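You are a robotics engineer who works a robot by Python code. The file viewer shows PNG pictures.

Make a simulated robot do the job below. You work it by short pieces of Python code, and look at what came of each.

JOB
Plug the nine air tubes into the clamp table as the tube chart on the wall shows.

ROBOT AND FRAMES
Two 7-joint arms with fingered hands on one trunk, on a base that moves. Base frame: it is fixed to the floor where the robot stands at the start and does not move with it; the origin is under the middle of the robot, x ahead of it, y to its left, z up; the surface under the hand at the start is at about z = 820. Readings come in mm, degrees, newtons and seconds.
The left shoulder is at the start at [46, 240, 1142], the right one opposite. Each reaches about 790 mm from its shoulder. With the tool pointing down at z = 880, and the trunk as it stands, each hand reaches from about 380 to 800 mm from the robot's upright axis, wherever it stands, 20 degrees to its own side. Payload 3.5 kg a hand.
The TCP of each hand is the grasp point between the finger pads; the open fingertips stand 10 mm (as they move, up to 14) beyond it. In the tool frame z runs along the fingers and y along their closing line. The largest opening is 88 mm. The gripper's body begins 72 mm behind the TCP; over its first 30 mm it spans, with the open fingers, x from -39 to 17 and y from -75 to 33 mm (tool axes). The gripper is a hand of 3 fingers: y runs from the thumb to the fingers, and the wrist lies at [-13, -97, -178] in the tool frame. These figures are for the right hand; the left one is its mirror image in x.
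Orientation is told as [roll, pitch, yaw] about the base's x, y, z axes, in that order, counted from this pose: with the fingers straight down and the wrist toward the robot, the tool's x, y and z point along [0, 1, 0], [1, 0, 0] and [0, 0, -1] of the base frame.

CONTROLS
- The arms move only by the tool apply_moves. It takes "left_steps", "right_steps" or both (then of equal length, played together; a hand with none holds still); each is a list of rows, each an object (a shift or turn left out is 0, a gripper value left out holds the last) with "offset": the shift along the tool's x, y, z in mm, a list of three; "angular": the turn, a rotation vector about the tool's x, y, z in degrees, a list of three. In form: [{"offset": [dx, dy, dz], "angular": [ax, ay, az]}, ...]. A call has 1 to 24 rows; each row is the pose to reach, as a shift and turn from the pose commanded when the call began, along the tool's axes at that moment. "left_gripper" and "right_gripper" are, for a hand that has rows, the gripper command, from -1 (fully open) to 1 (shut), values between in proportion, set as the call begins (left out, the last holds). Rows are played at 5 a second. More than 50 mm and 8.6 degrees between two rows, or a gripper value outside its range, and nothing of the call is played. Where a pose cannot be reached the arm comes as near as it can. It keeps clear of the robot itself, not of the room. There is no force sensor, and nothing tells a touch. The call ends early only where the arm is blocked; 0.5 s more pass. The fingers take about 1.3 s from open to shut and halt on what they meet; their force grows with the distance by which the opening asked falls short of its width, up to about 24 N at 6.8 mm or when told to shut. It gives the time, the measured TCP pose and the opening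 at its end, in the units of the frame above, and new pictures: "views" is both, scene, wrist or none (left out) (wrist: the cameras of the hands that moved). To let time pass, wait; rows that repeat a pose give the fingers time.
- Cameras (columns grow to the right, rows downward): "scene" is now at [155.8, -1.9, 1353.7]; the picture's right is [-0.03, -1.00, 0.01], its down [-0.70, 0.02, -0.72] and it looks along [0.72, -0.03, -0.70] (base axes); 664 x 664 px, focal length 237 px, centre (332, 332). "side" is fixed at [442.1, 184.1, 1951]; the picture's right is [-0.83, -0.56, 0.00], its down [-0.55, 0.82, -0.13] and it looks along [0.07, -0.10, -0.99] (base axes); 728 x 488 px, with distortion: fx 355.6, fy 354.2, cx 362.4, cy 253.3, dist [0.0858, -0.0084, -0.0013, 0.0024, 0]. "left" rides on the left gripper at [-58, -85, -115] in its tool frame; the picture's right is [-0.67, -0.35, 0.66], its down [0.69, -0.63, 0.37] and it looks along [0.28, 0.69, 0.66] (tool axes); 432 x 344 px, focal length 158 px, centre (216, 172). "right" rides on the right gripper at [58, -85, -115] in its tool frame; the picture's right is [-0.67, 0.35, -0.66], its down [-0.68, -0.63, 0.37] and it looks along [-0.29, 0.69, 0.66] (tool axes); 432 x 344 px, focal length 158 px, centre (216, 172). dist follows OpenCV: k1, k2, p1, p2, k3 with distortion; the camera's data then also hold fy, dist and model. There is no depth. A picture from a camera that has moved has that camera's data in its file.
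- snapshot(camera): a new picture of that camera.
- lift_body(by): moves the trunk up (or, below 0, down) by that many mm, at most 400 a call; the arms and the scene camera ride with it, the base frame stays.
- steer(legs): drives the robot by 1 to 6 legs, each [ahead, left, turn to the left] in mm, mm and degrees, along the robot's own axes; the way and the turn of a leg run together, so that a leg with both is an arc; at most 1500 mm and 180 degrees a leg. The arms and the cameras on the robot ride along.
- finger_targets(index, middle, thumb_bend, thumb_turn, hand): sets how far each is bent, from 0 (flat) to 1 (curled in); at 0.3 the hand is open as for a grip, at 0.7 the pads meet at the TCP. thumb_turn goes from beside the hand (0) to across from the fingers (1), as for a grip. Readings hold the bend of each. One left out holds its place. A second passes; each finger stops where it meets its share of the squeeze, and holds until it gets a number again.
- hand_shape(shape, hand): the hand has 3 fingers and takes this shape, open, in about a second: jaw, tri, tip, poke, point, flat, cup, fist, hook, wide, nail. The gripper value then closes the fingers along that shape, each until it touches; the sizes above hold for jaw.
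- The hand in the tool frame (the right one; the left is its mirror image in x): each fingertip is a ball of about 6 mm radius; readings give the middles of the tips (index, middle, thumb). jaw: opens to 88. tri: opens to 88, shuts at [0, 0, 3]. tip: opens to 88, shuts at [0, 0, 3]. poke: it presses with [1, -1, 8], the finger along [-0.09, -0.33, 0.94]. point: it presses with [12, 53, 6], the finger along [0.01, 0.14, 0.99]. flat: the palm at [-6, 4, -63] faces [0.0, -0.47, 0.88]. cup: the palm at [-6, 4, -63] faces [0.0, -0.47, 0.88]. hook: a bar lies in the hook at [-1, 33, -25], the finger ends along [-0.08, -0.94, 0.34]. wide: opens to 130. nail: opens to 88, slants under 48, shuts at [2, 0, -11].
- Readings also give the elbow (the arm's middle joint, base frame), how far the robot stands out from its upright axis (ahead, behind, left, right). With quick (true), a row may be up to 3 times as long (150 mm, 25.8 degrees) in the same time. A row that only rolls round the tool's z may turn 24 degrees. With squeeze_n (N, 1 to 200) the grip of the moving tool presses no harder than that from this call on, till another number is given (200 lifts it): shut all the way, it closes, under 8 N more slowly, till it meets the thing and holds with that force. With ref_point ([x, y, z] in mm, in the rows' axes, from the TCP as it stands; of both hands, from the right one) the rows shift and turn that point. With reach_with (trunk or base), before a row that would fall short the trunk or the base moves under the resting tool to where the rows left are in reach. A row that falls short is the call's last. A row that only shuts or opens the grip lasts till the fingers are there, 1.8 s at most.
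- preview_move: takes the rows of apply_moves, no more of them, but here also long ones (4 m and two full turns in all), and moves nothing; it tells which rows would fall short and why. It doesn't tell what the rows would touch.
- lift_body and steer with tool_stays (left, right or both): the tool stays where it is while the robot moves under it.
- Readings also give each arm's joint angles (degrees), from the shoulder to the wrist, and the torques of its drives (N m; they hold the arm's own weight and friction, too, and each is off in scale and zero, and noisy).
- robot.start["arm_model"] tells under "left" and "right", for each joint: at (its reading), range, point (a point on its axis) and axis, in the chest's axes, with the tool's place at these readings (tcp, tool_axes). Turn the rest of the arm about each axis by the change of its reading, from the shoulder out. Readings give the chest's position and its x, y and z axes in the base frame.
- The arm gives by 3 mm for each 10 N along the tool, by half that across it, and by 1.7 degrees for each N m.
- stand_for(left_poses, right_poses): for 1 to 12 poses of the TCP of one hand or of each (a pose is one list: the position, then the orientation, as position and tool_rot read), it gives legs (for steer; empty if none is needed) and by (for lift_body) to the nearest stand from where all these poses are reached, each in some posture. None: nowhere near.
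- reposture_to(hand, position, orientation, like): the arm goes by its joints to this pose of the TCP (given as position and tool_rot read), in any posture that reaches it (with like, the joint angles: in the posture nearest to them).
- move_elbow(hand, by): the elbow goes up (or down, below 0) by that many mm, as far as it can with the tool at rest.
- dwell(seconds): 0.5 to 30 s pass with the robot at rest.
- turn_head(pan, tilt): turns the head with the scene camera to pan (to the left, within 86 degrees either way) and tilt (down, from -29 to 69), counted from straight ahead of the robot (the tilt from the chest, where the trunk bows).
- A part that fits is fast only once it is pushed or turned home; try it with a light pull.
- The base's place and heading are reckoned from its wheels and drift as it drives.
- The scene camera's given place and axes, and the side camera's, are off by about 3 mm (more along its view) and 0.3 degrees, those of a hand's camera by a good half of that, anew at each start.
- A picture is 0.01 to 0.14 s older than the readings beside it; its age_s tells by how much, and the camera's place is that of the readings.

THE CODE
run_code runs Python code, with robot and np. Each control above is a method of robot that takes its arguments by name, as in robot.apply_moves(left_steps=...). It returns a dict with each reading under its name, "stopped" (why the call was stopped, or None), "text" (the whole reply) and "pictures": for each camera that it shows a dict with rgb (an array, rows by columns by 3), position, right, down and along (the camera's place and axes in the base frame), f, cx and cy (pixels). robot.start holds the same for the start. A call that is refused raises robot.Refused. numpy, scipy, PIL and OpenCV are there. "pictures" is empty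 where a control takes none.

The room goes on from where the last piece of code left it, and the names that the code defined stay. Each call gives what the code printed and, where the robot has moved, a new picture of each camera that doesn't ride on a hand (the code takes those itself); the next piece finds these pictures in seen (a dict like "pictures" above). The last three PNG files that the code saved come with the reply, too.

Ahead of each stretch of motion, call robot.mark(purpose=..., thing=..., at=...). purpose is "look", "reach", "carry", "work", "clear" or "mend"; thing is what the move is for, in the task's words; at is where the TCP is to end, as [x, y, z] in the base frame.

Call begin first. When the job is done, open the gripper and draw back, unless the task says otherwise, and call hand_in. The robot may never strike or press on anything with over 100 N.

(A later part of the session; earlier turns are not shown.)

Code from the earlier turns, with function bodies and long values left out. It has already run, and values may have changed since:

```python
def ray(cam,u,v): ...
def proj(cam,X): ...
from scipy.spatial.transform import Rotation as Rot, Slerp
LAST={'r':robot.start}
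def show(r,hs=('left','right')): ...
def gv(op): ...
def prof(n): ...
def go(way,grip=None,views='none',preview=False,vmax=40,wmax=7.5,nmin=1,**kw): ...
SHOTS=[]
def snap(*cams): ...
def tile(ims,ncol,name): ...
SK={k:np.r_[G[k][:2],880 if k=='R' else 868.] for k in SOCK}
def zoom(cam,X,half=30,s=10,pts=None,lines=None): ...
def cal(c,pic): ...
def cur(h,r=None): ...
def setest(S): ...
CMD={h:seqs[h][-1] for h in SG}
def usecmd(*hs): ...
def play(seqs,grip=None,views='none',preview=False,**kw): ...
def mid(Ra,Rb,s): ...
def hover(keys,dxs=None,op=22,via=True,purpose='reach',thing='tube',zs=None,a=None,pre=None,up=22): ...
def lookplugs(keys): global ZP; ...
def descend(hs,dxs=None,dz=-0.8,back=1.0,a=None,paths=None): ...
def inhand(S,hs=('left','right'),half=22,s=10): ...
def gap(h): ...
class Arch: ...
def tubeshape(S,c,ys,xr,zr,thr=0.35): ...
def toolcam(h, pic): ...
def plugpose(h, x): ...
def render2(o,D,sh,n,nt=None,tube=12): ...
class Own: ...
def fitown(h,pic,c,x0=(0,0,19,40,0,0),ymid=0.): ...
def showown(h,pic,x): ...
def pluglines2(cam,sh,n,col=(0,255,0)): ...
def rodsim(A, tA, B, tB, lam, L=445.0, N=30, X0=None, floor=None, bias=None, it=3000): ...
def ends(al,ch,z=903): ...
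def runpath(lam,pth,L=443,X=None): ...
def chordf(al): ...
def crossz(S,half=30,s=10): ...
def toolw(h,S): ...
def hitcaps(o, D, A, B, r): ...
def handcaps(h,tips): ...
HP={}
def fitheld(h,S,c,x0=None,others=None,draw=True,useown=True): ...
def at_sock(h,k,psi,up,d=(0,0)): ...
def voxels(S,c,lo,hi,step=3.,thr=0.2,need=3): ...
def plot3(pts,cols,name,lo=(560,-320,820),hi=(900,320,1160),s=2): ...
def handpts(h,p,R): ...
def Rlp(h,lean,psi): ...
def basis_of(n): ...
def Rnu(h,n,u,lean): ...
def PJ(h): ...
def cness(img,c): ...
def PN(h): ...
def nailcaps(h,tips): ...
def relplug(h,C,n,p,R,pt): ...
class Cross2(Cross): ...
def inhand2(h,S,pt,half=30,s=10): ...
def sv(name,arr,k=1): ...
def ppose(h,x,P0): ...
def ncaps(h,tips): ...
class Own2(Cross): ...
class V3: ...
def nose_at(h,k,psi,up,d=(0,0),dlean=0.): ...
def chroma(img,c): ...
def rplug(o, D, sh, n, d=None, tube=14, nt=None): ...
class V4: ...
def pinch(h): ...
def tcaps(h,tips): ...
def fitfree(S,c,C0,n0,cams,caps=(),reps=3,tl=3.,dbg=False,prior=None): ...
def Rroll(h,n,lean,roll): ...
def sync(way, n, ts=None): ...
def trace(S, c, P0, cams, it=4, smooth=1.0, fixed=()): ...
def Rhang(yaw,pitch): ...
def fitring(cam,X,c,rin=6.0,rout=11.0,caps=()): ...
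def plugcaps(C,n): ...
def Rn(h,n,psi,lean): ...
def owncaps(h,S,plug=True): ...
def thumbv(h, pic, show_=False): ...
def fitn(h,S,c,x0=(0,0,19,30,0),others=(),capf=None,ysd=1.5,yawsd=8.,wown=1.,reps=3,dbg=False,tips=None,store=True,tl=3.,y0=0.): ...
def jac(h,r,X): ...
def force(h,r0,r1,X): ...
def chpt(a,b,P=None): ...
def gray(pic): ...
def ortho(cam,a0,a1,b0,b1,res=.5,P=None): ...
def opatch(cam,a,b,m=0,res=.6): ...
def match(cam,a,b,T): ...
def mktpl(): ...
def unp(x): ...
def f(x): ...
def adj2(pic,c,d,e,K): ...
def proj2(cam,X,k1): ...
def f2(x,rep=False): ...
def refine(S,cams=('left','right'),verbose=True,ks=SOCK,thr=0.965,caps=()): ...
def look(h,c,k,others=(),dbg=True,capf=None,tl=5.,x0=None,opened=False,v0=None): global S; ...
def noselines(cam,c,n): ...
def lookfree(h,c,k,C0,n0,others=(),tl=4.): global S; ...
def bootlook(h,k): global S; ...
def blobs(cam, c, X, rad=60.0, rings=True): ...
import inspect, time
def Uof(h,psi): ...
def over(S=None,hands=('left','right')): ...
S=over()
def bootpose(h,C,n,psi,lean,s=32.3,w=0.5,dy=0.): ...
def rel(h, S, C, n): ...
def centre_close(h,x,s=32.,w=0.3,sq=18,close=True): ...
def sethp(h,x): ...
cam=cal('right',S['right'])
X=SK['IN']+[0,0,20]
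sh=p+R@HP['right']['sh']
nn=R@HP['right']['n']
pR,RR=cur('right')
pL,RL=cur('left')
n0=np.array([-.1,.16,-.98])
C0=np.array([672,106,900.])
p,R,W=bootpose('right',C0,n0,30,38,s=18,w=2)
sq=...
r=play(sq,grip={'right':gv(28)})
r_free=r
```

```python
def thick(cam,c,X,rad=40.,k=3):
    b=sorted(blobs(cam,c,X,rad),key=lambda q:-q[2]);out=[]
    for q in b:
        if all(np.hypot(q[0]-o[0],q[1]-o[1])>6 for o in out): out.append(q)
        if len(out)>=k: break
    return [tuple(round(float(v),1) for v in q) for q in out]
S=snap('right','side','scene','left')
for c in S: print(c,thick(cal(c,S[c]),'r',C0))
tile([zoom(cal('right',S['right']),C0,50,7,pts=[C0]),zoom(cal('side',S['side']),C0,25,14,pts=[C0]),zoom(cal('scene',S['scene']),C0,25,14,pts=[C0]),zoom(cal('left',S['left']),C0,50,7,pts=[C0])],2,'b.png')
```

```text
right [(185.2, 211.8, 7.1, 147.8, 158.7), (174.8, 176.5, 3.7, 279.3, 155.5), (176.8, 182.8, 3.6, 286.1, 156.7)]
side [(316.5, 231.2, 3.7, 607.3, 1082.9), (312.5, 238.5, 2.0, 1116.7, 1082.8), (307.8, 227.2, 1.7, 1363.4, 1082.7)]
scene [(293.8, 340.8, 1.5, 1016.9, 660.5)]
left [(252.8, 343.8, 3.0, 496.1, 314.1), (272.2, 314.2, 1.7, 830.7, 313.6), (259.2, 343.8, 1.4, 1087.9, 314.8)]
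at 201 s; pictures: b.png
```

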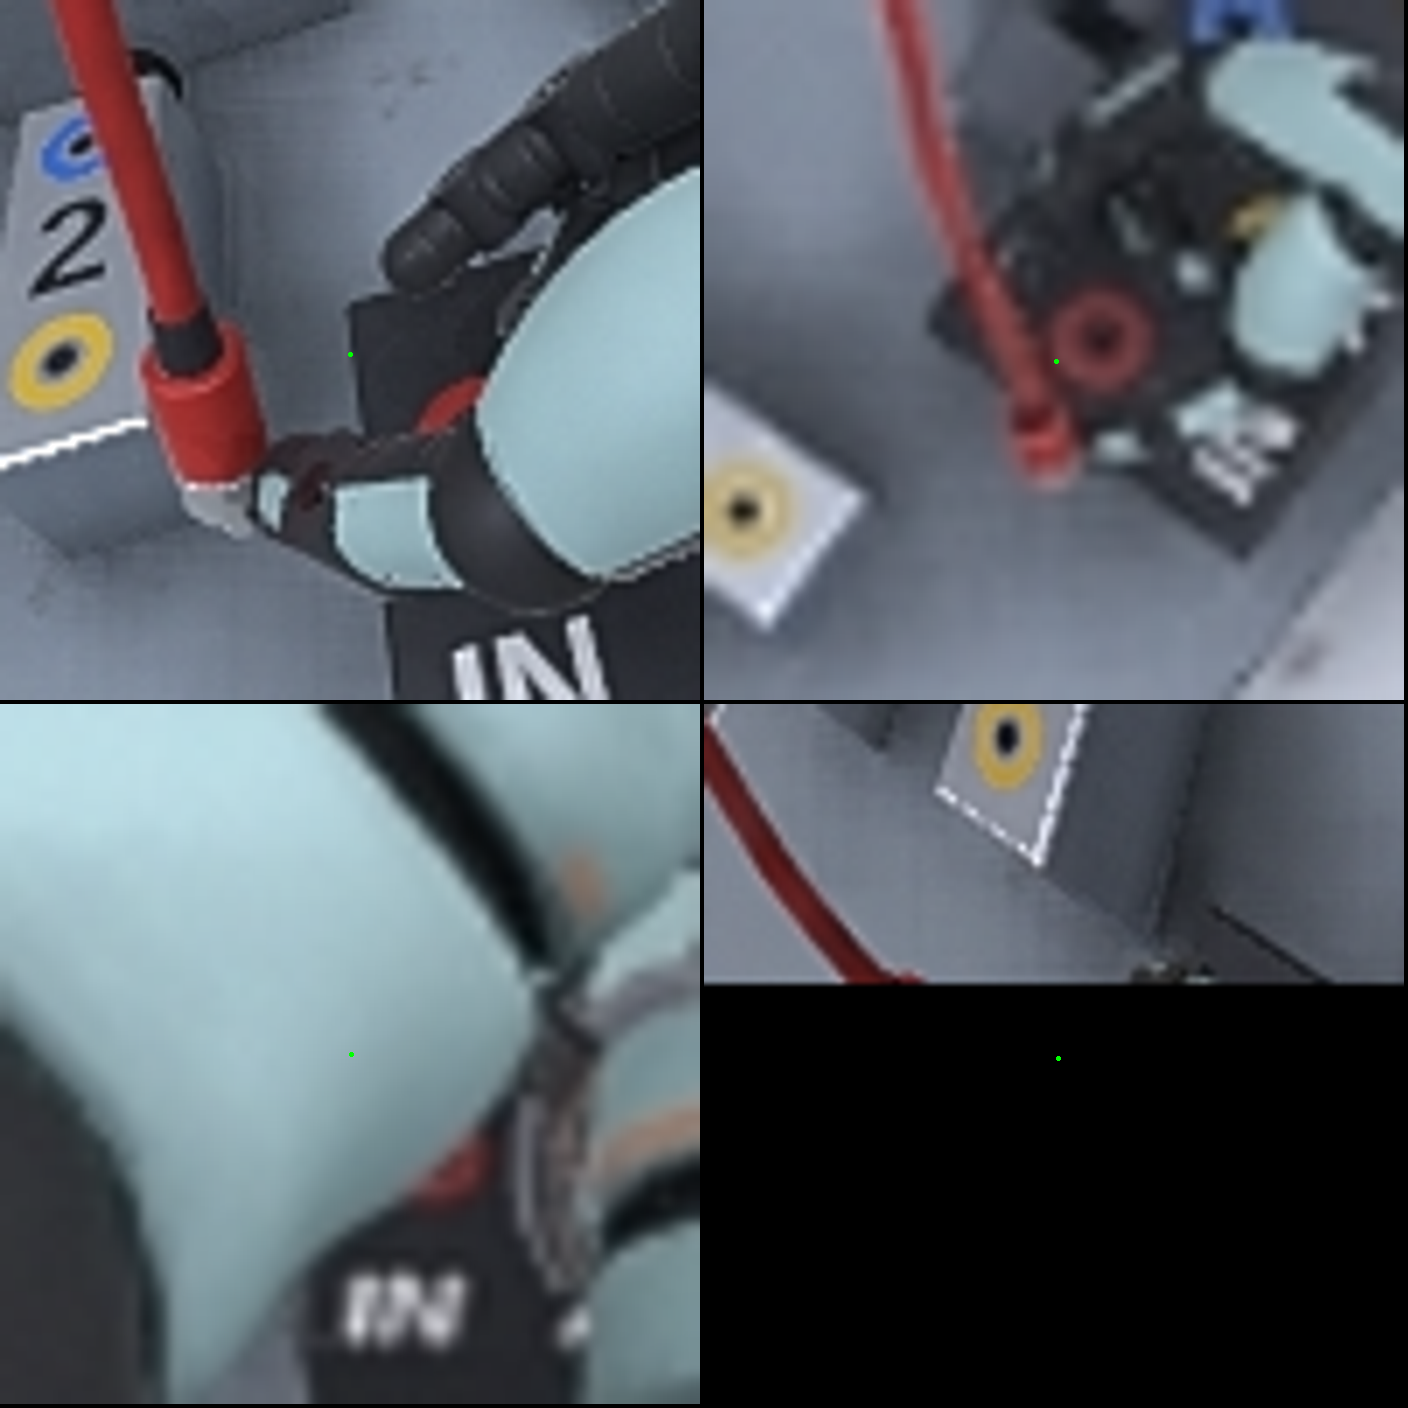

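```python
def locate(h,c,X0,n0,others=('side',),rad=40.,tl=8.,S_=None,uv=None,dbg=True):
    global S
    S=S_ or snap(h,*others);refine(S,[q for q in S if q!='side'],caps=owncaps(h,S,False),thr=.955,verbose=False)
    cam=cal(h,S[h]);b=thick(cam,c,X0,rad)[0] if uv is None else None
    if uv is None:
        o,d=ray(cam,b[0],b[1]);X=o+d*b[3]*1.04
    else: X=np.array(uv,float)
    p,R=toolw(h,S);caps=[(p+R@A,p+R@B,rr) for A,B,rr in tcaps(h,LAST['r'][h+'_fingertips'])]
    C,n,ims=fitfree(S,c,X,n0,[h],caps,tl=tl,reps=2)
    if others: C,n,ims=fitfree(S,c,C,n,[h]+list(others),caps,tl=tl,dbg=dbg)
    tile(ims,4,'a.png');return C,n,rel(h,S,C,n)
C,n,x=locate('right','r',C0,n0,S_=S)
```

```text
centre [662.9  122.   915.33] dir [-0.14  0.22 -0.97] nose [659.08 127.94 888.65] sd [0.06 0.04 0.08 0.06 0.14] rms 0.044 ['right']
centre [662.53 121.75 915.91] dir [-0.13  0.22 -0.97] nose [658.94 127.76 889.21] sd [0.06 0.03 0.07 0.06 0.13] rms 0.048 ['right', 'side']
w,y,s,lean,yaw [ 13.3 -18.7   8.9  39.8  -3.1]
at 201 s; pictures: none, as the robot has not moved
```

```python
setest({'right':S['right']});pR,RR=cur('right')
p,R,W=bootpose('right',C,n,30,38,s=18,w=.3)
way={'right':[(p-14*W+[0,0,-2],mid(RR,R,.7)),(p,R)]}
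robot.mark(purpose='reach',thing='free plug of the red tube',at=[float(v) for v in p])
r=go(way,vmax=12);show(r,['right']);r_free=r
```

```text
t 202.6 stopped None chest [65.3, 0.0, 1143.0]
right [661.1, 119.3, 916.0] [59.3, 13.0, -30.2] open 27.8 tips [[-0.2, 20.5, 3.0], [-7.0, -2.8, -38.8], [1.0, -20.9, 3.3]] elb [356.9, -216.6, 965.5] q [59.9, 9.5, -45.5, 79.8, 26.4, -69.5, 144.4]
at 203 s; pictures: scene, side
```

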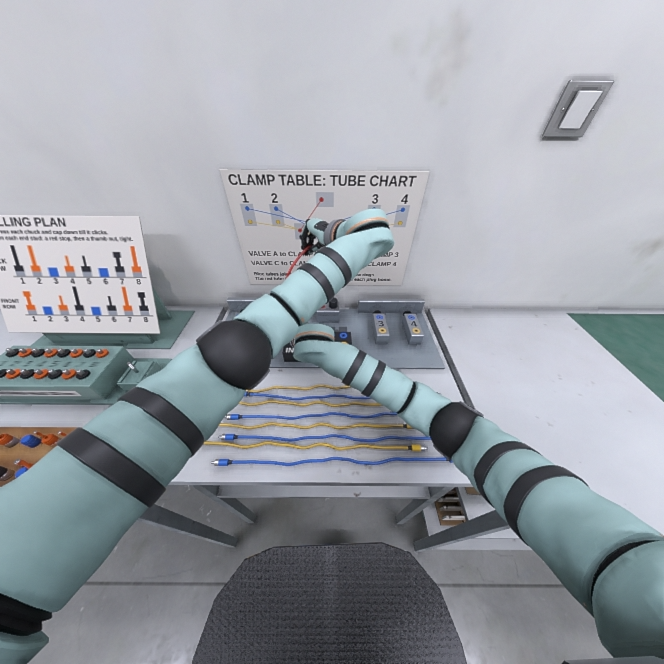

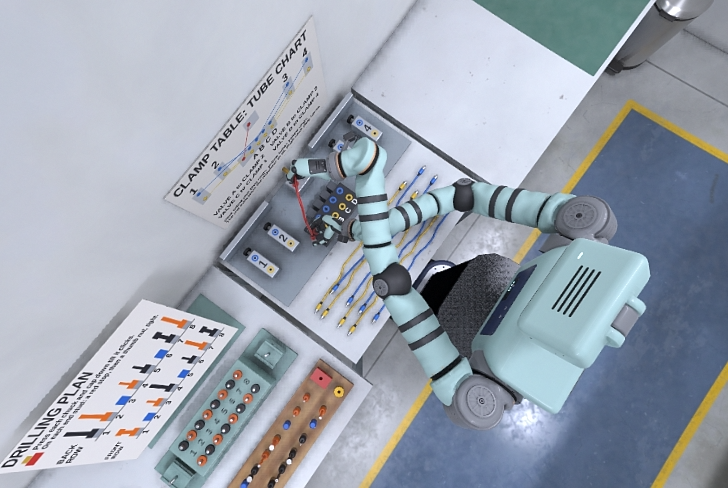

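```python
C,n=lookfree('right','r','IN',C,n,others=('side',),tl=8.);x=rel('right',S,C,n)
```

```text
right rings ['1b', '1y', '2b', '2y', '3b', 'Db'] chart 14 e [-0.09  0.44 -0.25 -0.01  0.03 -0.02] rms 0.03
centre [661.7  118.   915.69] dir [-0.13  0.2  -0.97] nose [658.21 123.4  888.85] sd [0.13 0.05 0.17 0.08 0.33] rms 0.054 ['right', 'side']
nose-socket [-15.37  29.1   20.1 ] top [-10.74  21.94  55.69] pinch [-10.74  28.08  47.13] track [ 0.36  1.03 -0.69] thumb v 219.5
w,y,s,lean,yaw [-4.3  1.2 16.8 36.8  0.9]
at 203 s; pictures: a.png
```

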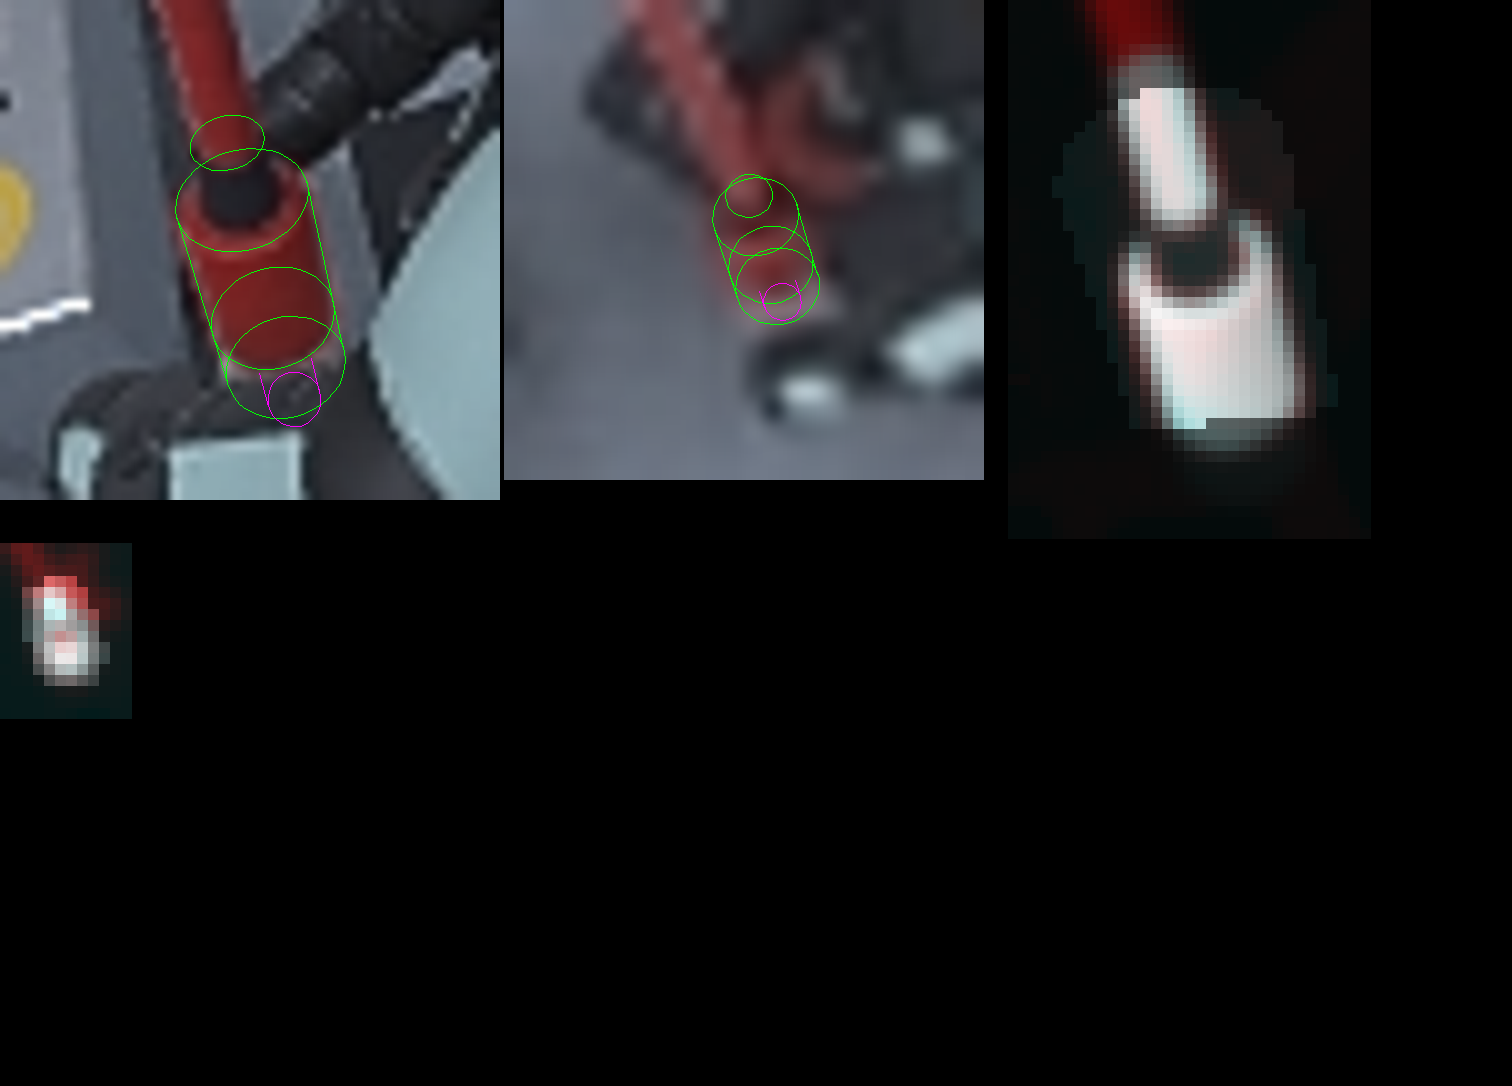

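```python
def watch(h,c,C,n,k=4,dt=0.):
    out=[]
    for i in range(k):
        r_=robot.snapshot(camera=h);pic=r_['pictures'][h];out.append((r_.get('time_s'),pic))
        if dt: time.sleep(dt)
    res=[]
    for t,pic in out:
        cam=cal(h,pic);b=thick(cam,c,C,25)[0];Y=np.clip(chroma(np.asarray(pic['rgb']),c),0,None);u,v=proj(cam,C)[0].astype(int)
        w=Y[v-3:v+5,u-16:u+17];w=np.clip(w-.3*w.max(),0,None);res.append((t,round(float((w.sum(0)@np.arange(-16,17))/w.sum()+u),2)))
    print(res);return out
o_=watch('right','r',C,n,6)
```

```text
[(None, 210.74), (None, 210.73), (None, 210.74), (None, 210.72), (None, 210.74), (None, 210.73)]
at 203 s; pictures: none, as the robot has not moved
```

```python
robot.mark(purpose='reach',thing='free plug of the red tube',at=[float(v) for v in CMD['right'][0]])
r=centre_close('right',x,s=18,w=0.,sq=8);show(r,['right']);print(gap('right'))
```

```text
t 203.6 stopped None chest [65.2, -0.2, 1143.0]
right [659.8, 115.5, 916.6] [59.3, 12.9, -30.2] open 3.1 tips [[1.1, 8.9, 3.5], [-7.0, -2.8, -38.8], [-0.3, -11.7, 2.7]] elb [355.4, -222.4, 963.2] q [59.4, 10.0, -45.2, 80.8, 26.7, -69.8, 144.2]
20.7
at 204 s; pictures: scene, side
```

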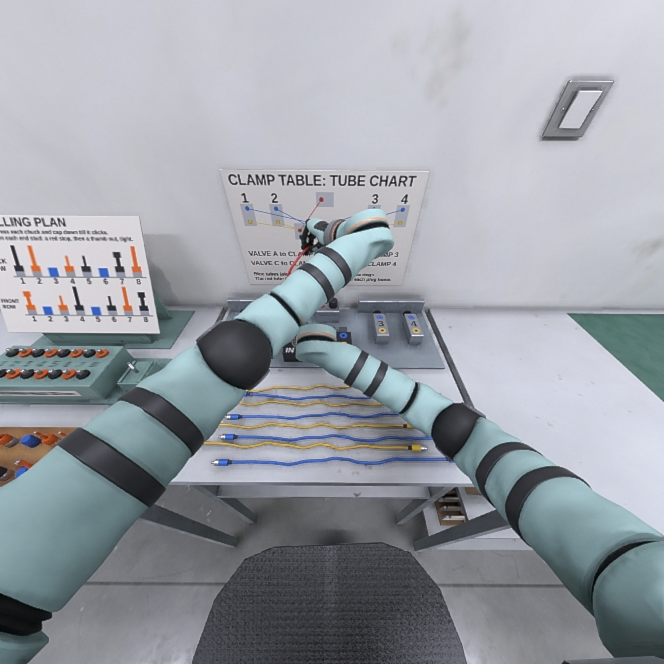

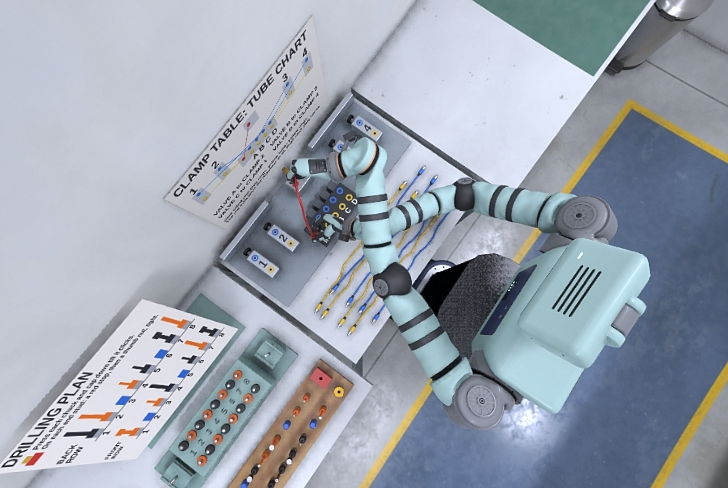

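```python
nz=look('right','r','IN',others=('side',),x0=(0,0,18,37,0),tl=8.);print(gap('right'),LAST['r']['right_fingertips'])
```

```text
right rings ['1b', '1y', '2b', '2y', '3b', 'Db'] chart 15 e [-0.03  0.74  0.96 -0.02  0.01 -0.07] rms 0.03
track [ 0.59  1.23 -0.8 ] rot err [ 0.14 -0.1  -0.3 ] thumb v 210.71
right w,y,s,lean,yaw [-0.63 -0.27 18.73 35.33 -0.95] sd [0.05 0.05 0.11 0.25 0.32] rms 0.065 ['side'] | nose [656.69 123.15 888.16] tilt [-9.46 10.85]
nose - socket [-16.88  28.85  19.41] top [-10.84  21.92  54.84]
20.7 [[1.1, 8.9, 3.5], [-7.0, -2.8, -38.8], [-0.3, -11.7, 2.7]]
at 204 s; pictures: a.png
```

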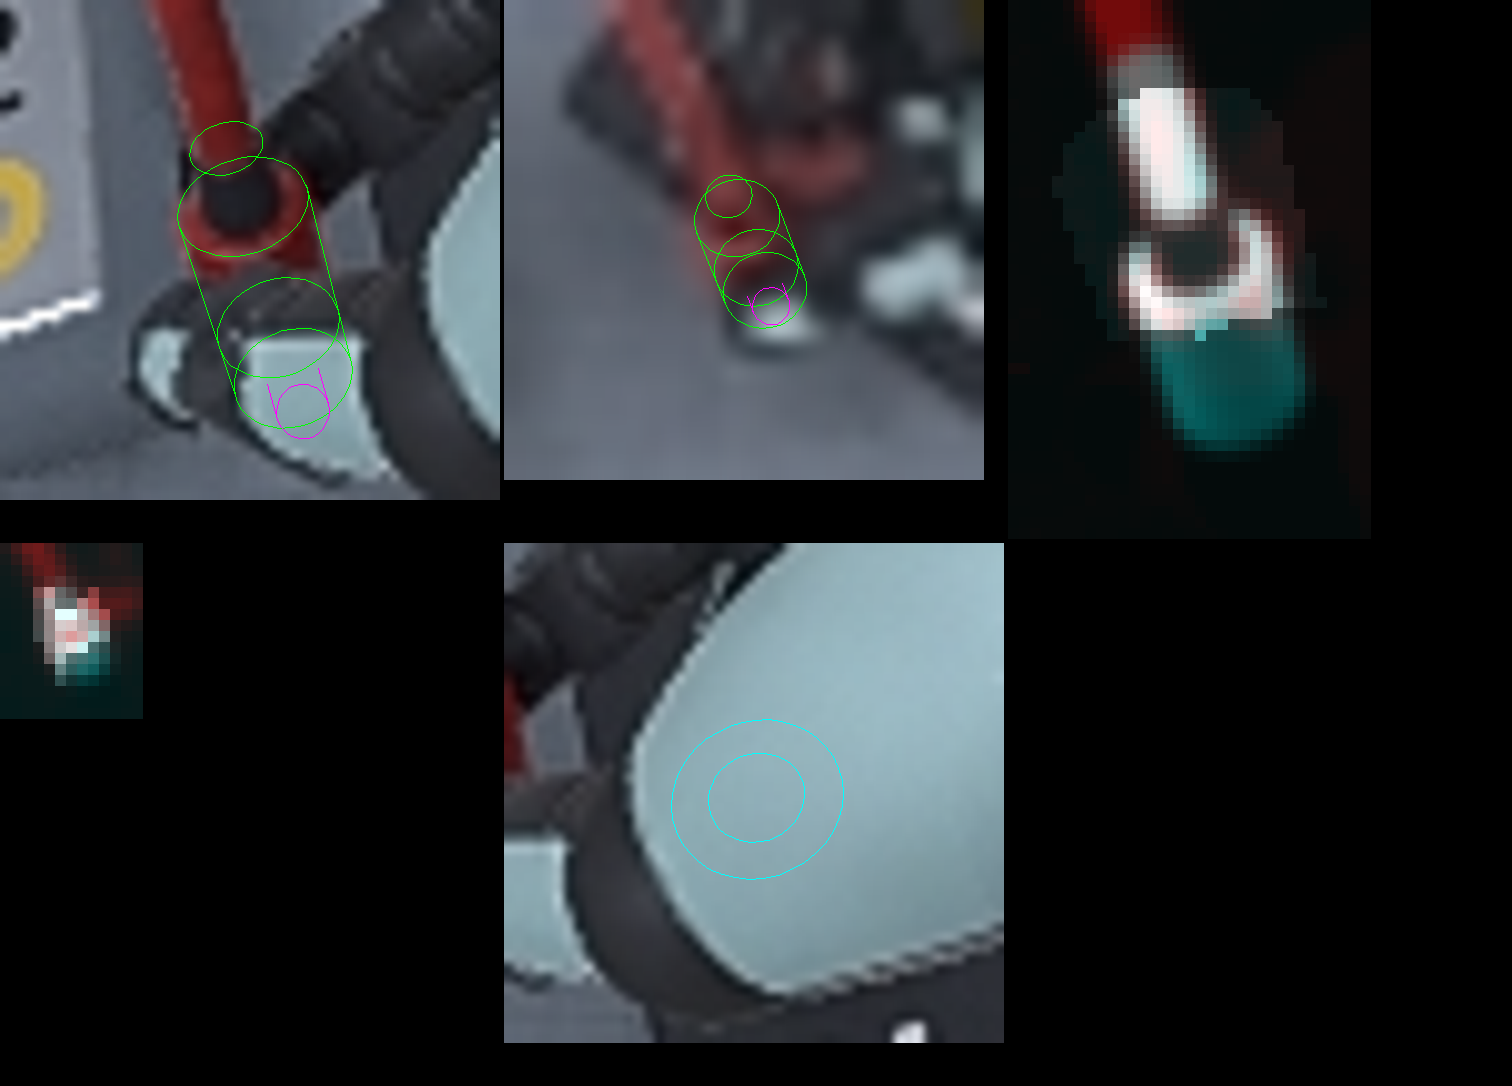

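```python
def carry(h,k,psi,up,dh,n=5,thing='tube plug',d=(0,0),Rh=None,via=None):
    o='left' if h=='right' else 'right';usecmd(h,o);p0,R0_=cur(h);pL,RL=cur(o)
    tr=toolw(h,S)[0]-p0
    p1,R1=nose_at(h,k,psi,up,d);p1=p1-.5*tr
    way={h:[((p0+p1)/2+[0,0,3]+(via if via is not None else 0),mid(R0_,R1,.5)),(p1,R1)],o:[(pL+np.array(dh)/2+[0,0,3],mid(RL,RL if Rh is None else Rh,.5)),(pL+dh,RL if Rh is None else Rh)]}
    sq=sync(way,n);t=play(sq,preview=True)['text']
    if not t.startswith('every'): print(t);return
    robot.mark(purpose='carry',thing=thing,at=[float(v) for v in p1])
    r=play(sq);show(r);print('gap',gap(h));return r
r=carry('right','IN',30,3.,np.array([-2,-2,-16.]),thing='red tube plug to IN');r_free=r
```

```text
t 205.0 stopped None chest [63.5, -0.3, 1143.8]
left [745.3, 33.3, 1081.2] [0.4, -35.2, 41.6] open 0.0 tips [[-4.6, 1.7, 3.5], [9.3, -4.4, 1.8], [0.8, -2.7, 3.2]] elb [393.7, 116.1, 1111.4] q [91.3, -2.3, -31.1, 40.6, 12.1, -116.7, 113.0]
right [671.9, 92.3, 901.4] [54.7, -0.9, -29.4] open 8.2 tips [[2.3, 9.4, 2.6], [-6.9, -2.3, -49.3], [0.0, -11.0, 2.7]] elb [356.5, -236.6, 967.2] q [59.5, 13.2, -50.8, 80.4, 16.8, -67.2, 141.6]
gap 20.5
at 205 s; pictures: scene, side
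```

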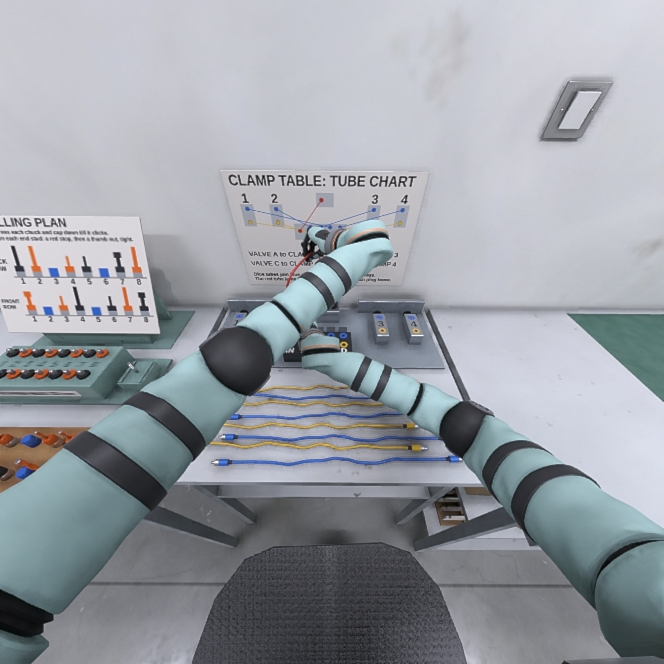

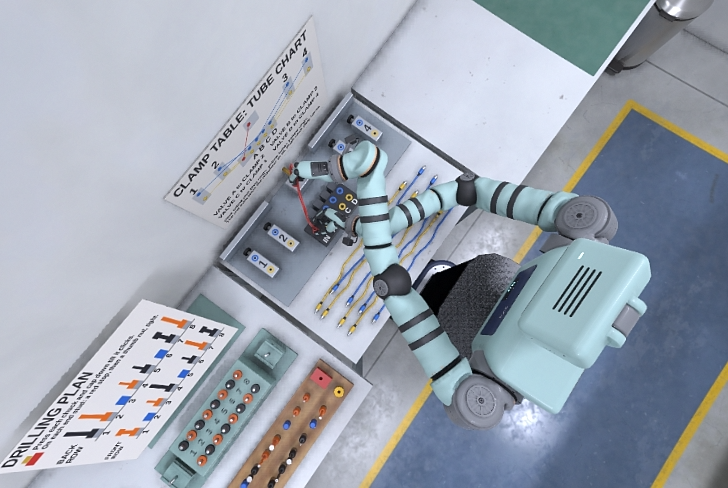

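```python
nz=look('right','r','IN',others=('side',),x0=HP['right']['x'],tl=8.);print(gap('right'),LAST['r']['right_fingertips'])
```

```text
right rings ['1b', '1y', '2b', '2y', '3b'] chart 24 e [ 0.54 -0.79 -0.15  0.02  0.05 -0.06] rms 0.02
track [-0.16  1.23 -0.66] rot err [ 0.05 -0.06 -0.11] thumb v 211.04
right w,y,s,lean,yaw [-2.12 -0.53 16.79 35.98  2.24] sd [0.05 0.05 0.13 0.24 0.31] rms 0.063 ['side'] | nose [673.65  93.3  873.45] tilt [ 3.15 -0.95]
nose - socket [ 0.08 -1.    4.7 ] top [-1.94 -0.39 41.24]
20.5 [[2.3, 9.4, 2.6], [-6.9, -2.3, -49.3], [0.0, -11.0, 2.7]]
at 205 s; pictures: a.png
```

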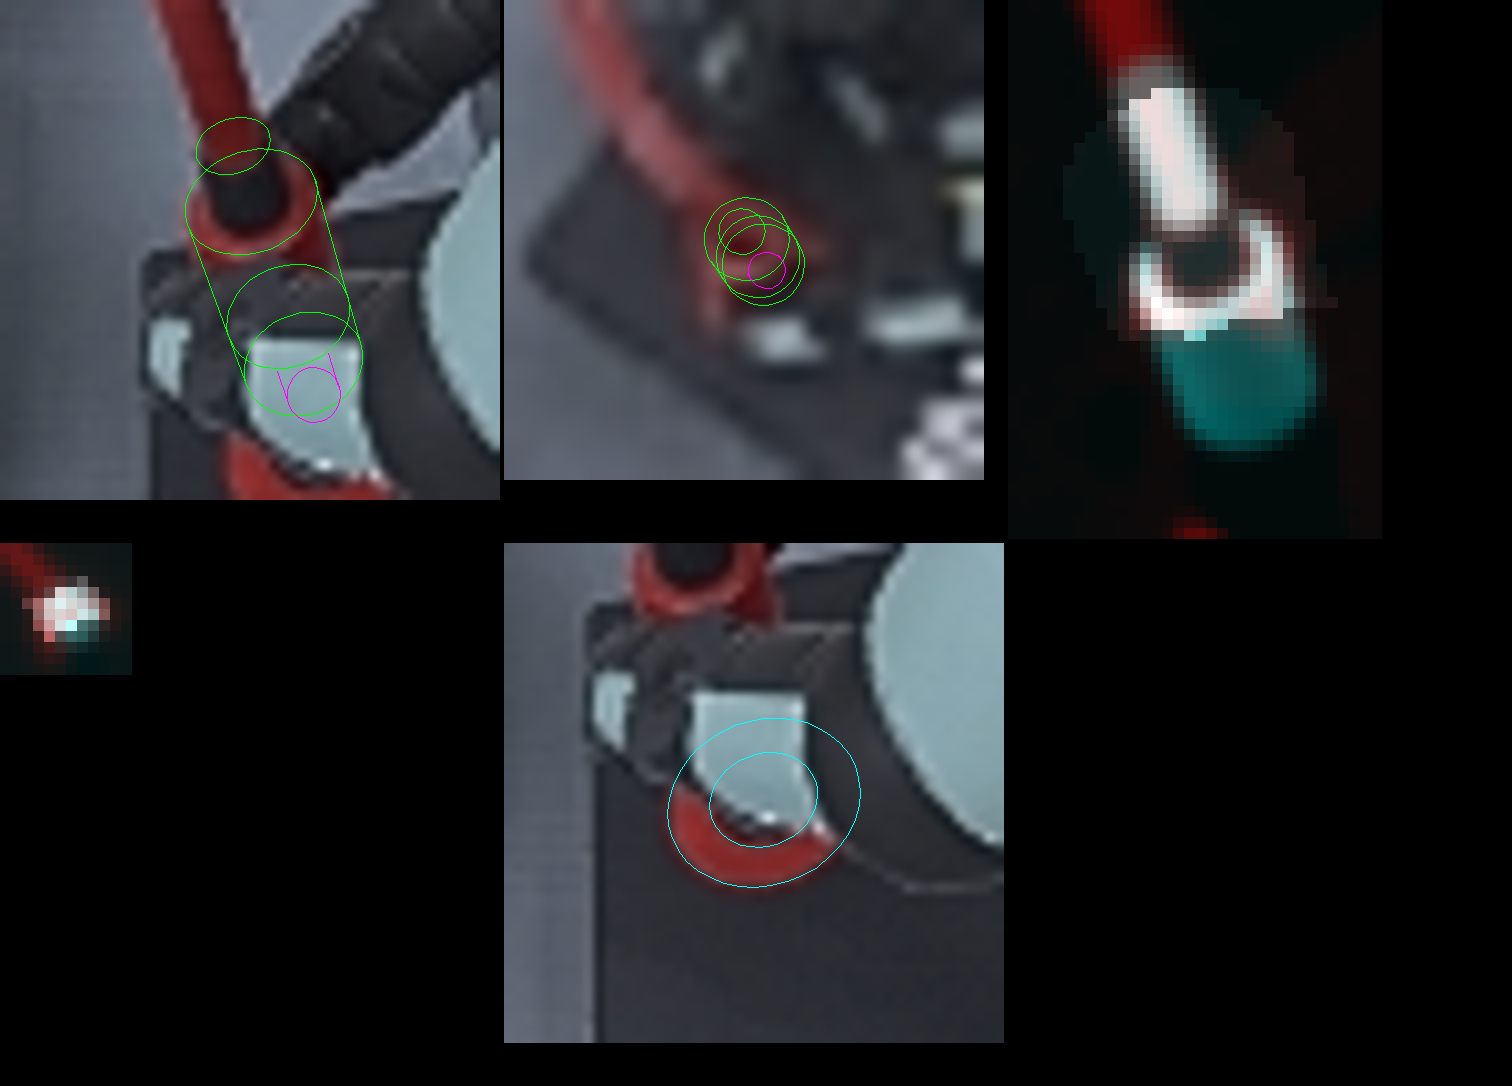

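```python
def step(h,d,dh=None,n=3,sq=None,grip=None,purpose='work',thing='tube plug',rot=None,about=None):
    o='left' if h=='right' else 'right';usecmd(h,o);p0,R0_=cur(h);d=np.array(d,float)
    def ps(t):
        if rot is None: return (p0+d*t,R0_)
        Q=Rot.from_rotvec(np.array(rot,float)*t,degrees=True).as_matrix();A=about if about is not None else p0+R0_@pinch(h)
        return (A+Q@(p0-A)+d*t,Q@R0_)
    seq={h:[ps(t) for t in prof(n)]}
    if dh is not None: pL,RL=cur(o);seq[o]=[(pL+np.array(dh,float)*t,RL) for t in prof(n)]
    robot.mark(purpose=purpose,thing=thing,at=[float(v) for v in seq[h][-1][0]])
    kw={} if sq is None else dict(squeeze_n=sq)
    r=play(seq,grip=None if grip is None else {h:grip},**kw)
    print('t',r['time_s'],r['stopped'],'pos',r[h+'_position'],'cmd',CMD[h][0].round(1),'F',force(h,r_free,r,np.array(r[h+'_position']))[0].round(1),'gap',gap(h),r[h+'_fingertips']);return r
r=step('right',[-.3,.9,-10],[0,0,-9],thing='red tube plug into IN')
```

```text
t 206.1 None pos [671.9, 94.5, 892.0] cmd [672.3  92.9 892.9] F [2.2 1.4 4.1] gap 20.8 [[2.3, 9.4, 2.6], [-6.9, -1.5, -48.5], [1.7, -11.4, 2.9]]
at 206 s; pictures: scene, side
```

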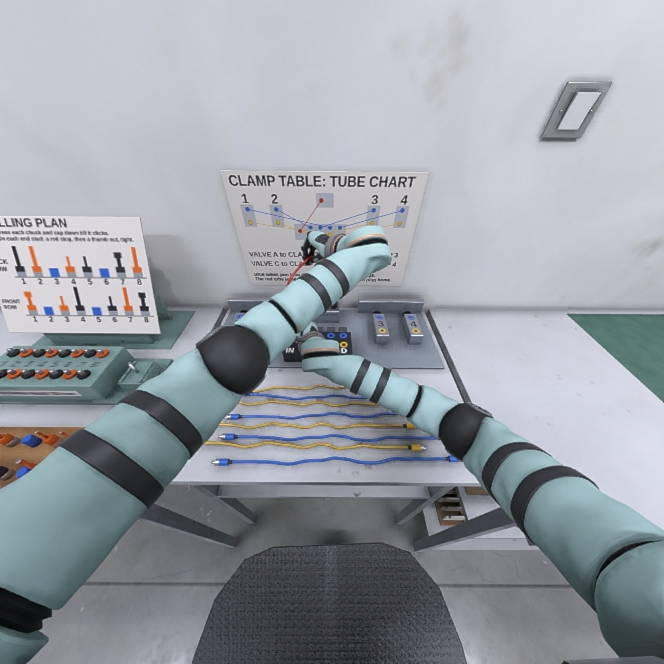

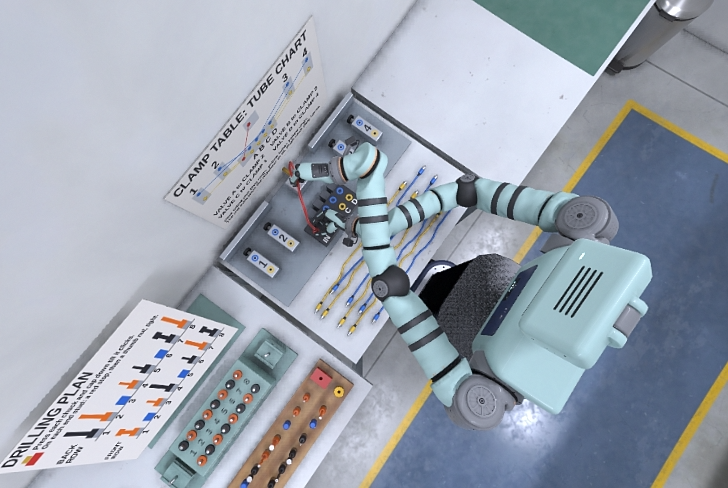

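```python
nz=look('right','r','IN',others=('side',),x0=HP['right']['x'],tl=8.)
```

```text
right rings ['1b', '1y', '2b', '2y', '3b'] chart 24 e [ 0.08  0.79  0.4   0.06 -0.04 -0.03] rms 0.04
track [-0.38  0.77  0.75] rot err [ 0.17 -0.08 -0.1 ] thumb v 210.32
right w,y,s,lean,yaw [-1.18  0.17 16.99 34.05 -0.99] sd [0.06 0.05 0.13 0.31 0.39] rms 0.066 ['side'] | nose [672.43  94.21 864.69] tilt [-0.59 -0.92]
nose - socket [-1.14 -0.08 -4.06] top [-0.76  0.51 32.53]
at 206 s; pictures: a.png
```

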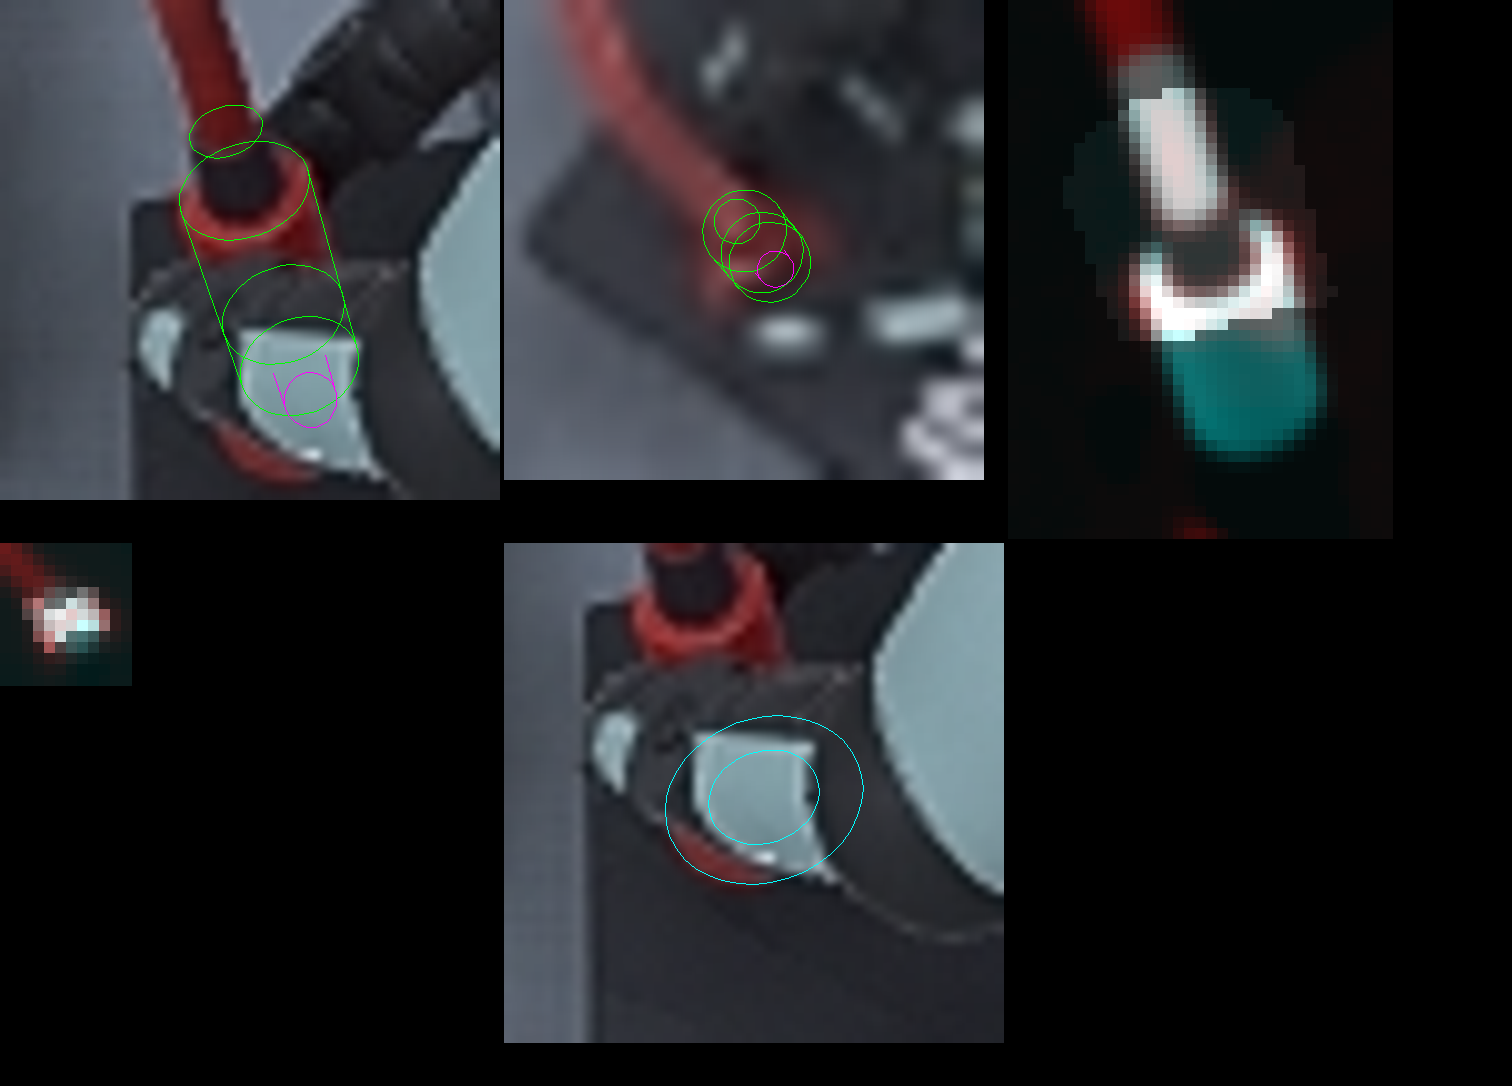

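```python
r=step('right',[0,0,-7],[0,0,-4],n=4,sq=200,grip=1.,thing='red tube plug into IN')
nz=look('right','r','IN',others=('side',),x0=HP['right']['x'],tl=8.)
```

```text
t 207.7 None pos [670.7, 93.7, 888.8] cmd [672.3  92.9 885.9] F [ 2.8  0.  11.3] gap 16.7 [[0.8, 8.8, 3.2], [-6.9, -0.8, -49.5], [2.9, -7.7, 1.3]]
right rings ['1b', '1y', '2b', '2y', '3b'] chart 27 e [-0.43 -0.24 -0.04  0.07 -0.07 -0.02] rms 0.03
track [-0.12  0.25  3.85] rot err [ 0.22 -0.42 -0.14] thumb v 208.4
right w,y,s,lean,yaw [-1.83  2.21 14.91 41.15  0.31] sd [0.07 0.05 0.14 0.26 0.32] rms 0.062 ['side'] | nose [676.38  94.63 862.85] tilt [4.37 4.66]
nose - socket [ 2.8   0.33 -5.9 ] top [ 0.01 -2.64 30.47]
at 208 s; pictures: scene, side, a.png
```

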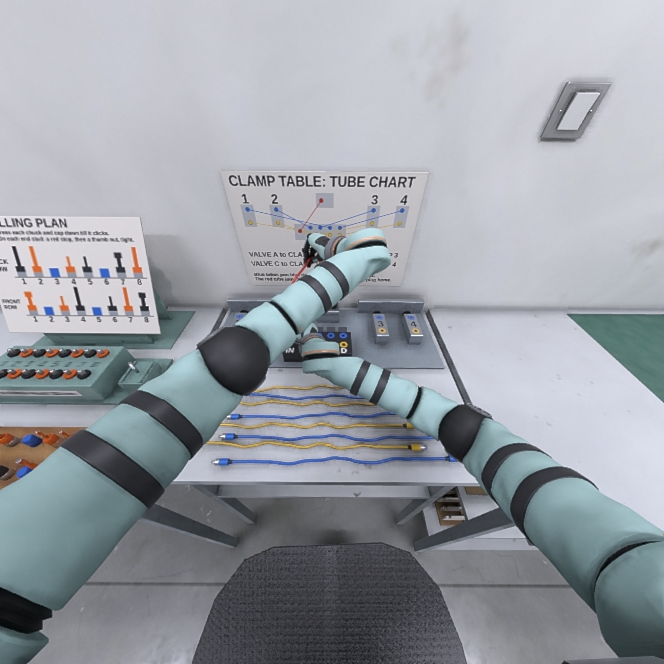

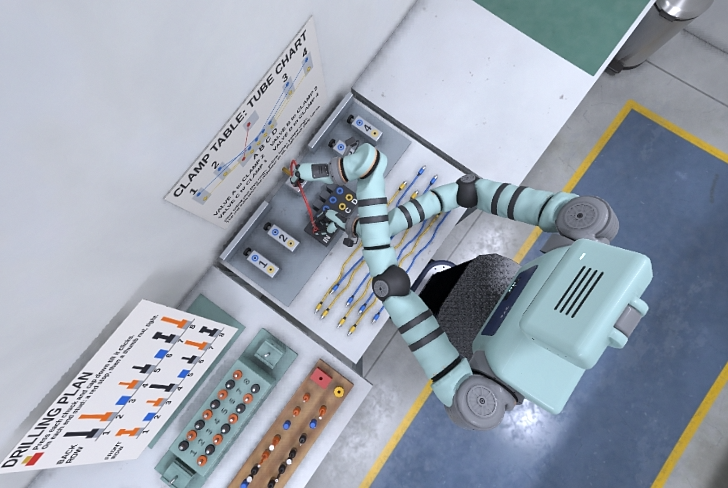

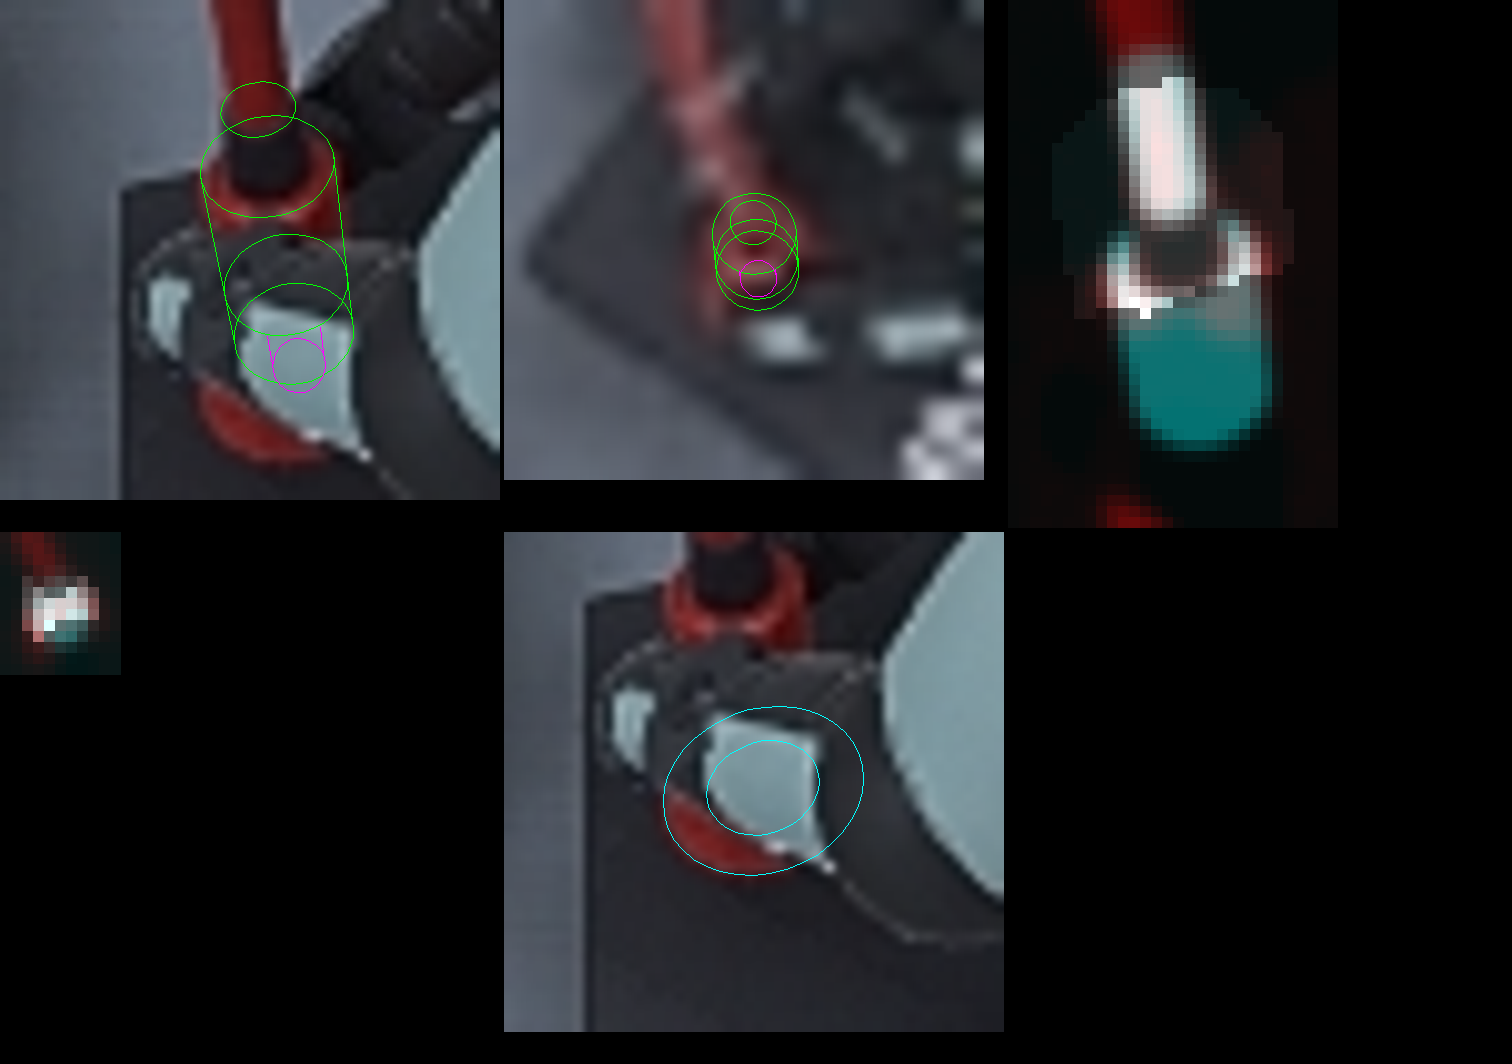

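```python
r=step('right',[0.2,2.0,-6],[0,0,-3],n=4,thing='red tube plug into IN')
nz=look('right','r','IN',others=('side',),x0=HP['right']['x'],tl=8.)
```

```text
t 209.6 None pos [673.6, 99.6, 881.7] cmd [672.5  94.9 879.9] F [ 5.2  5.2 11.9] gap 4.8 [[2.6, 2.4, 1.2], [-6.9, -0.8, -49.5], [6.3, 1.0, -1.5]]
right rings ['1b', '1y', '2b', '2y', '3b'] chart 23 e [ 0.01  0.28 -0.12  0.    0.06 -0.05] rms 0.03
track [0.94 4.56 3.01] rot err [ 0.02 -0.25  0.07] thumb v 204.95
no plug seen
nose - socket [  3.98   6.56 -12.76] top [ 1.31  3.7  23.63]
at 210 s; pictures: scene, side, a.png
```

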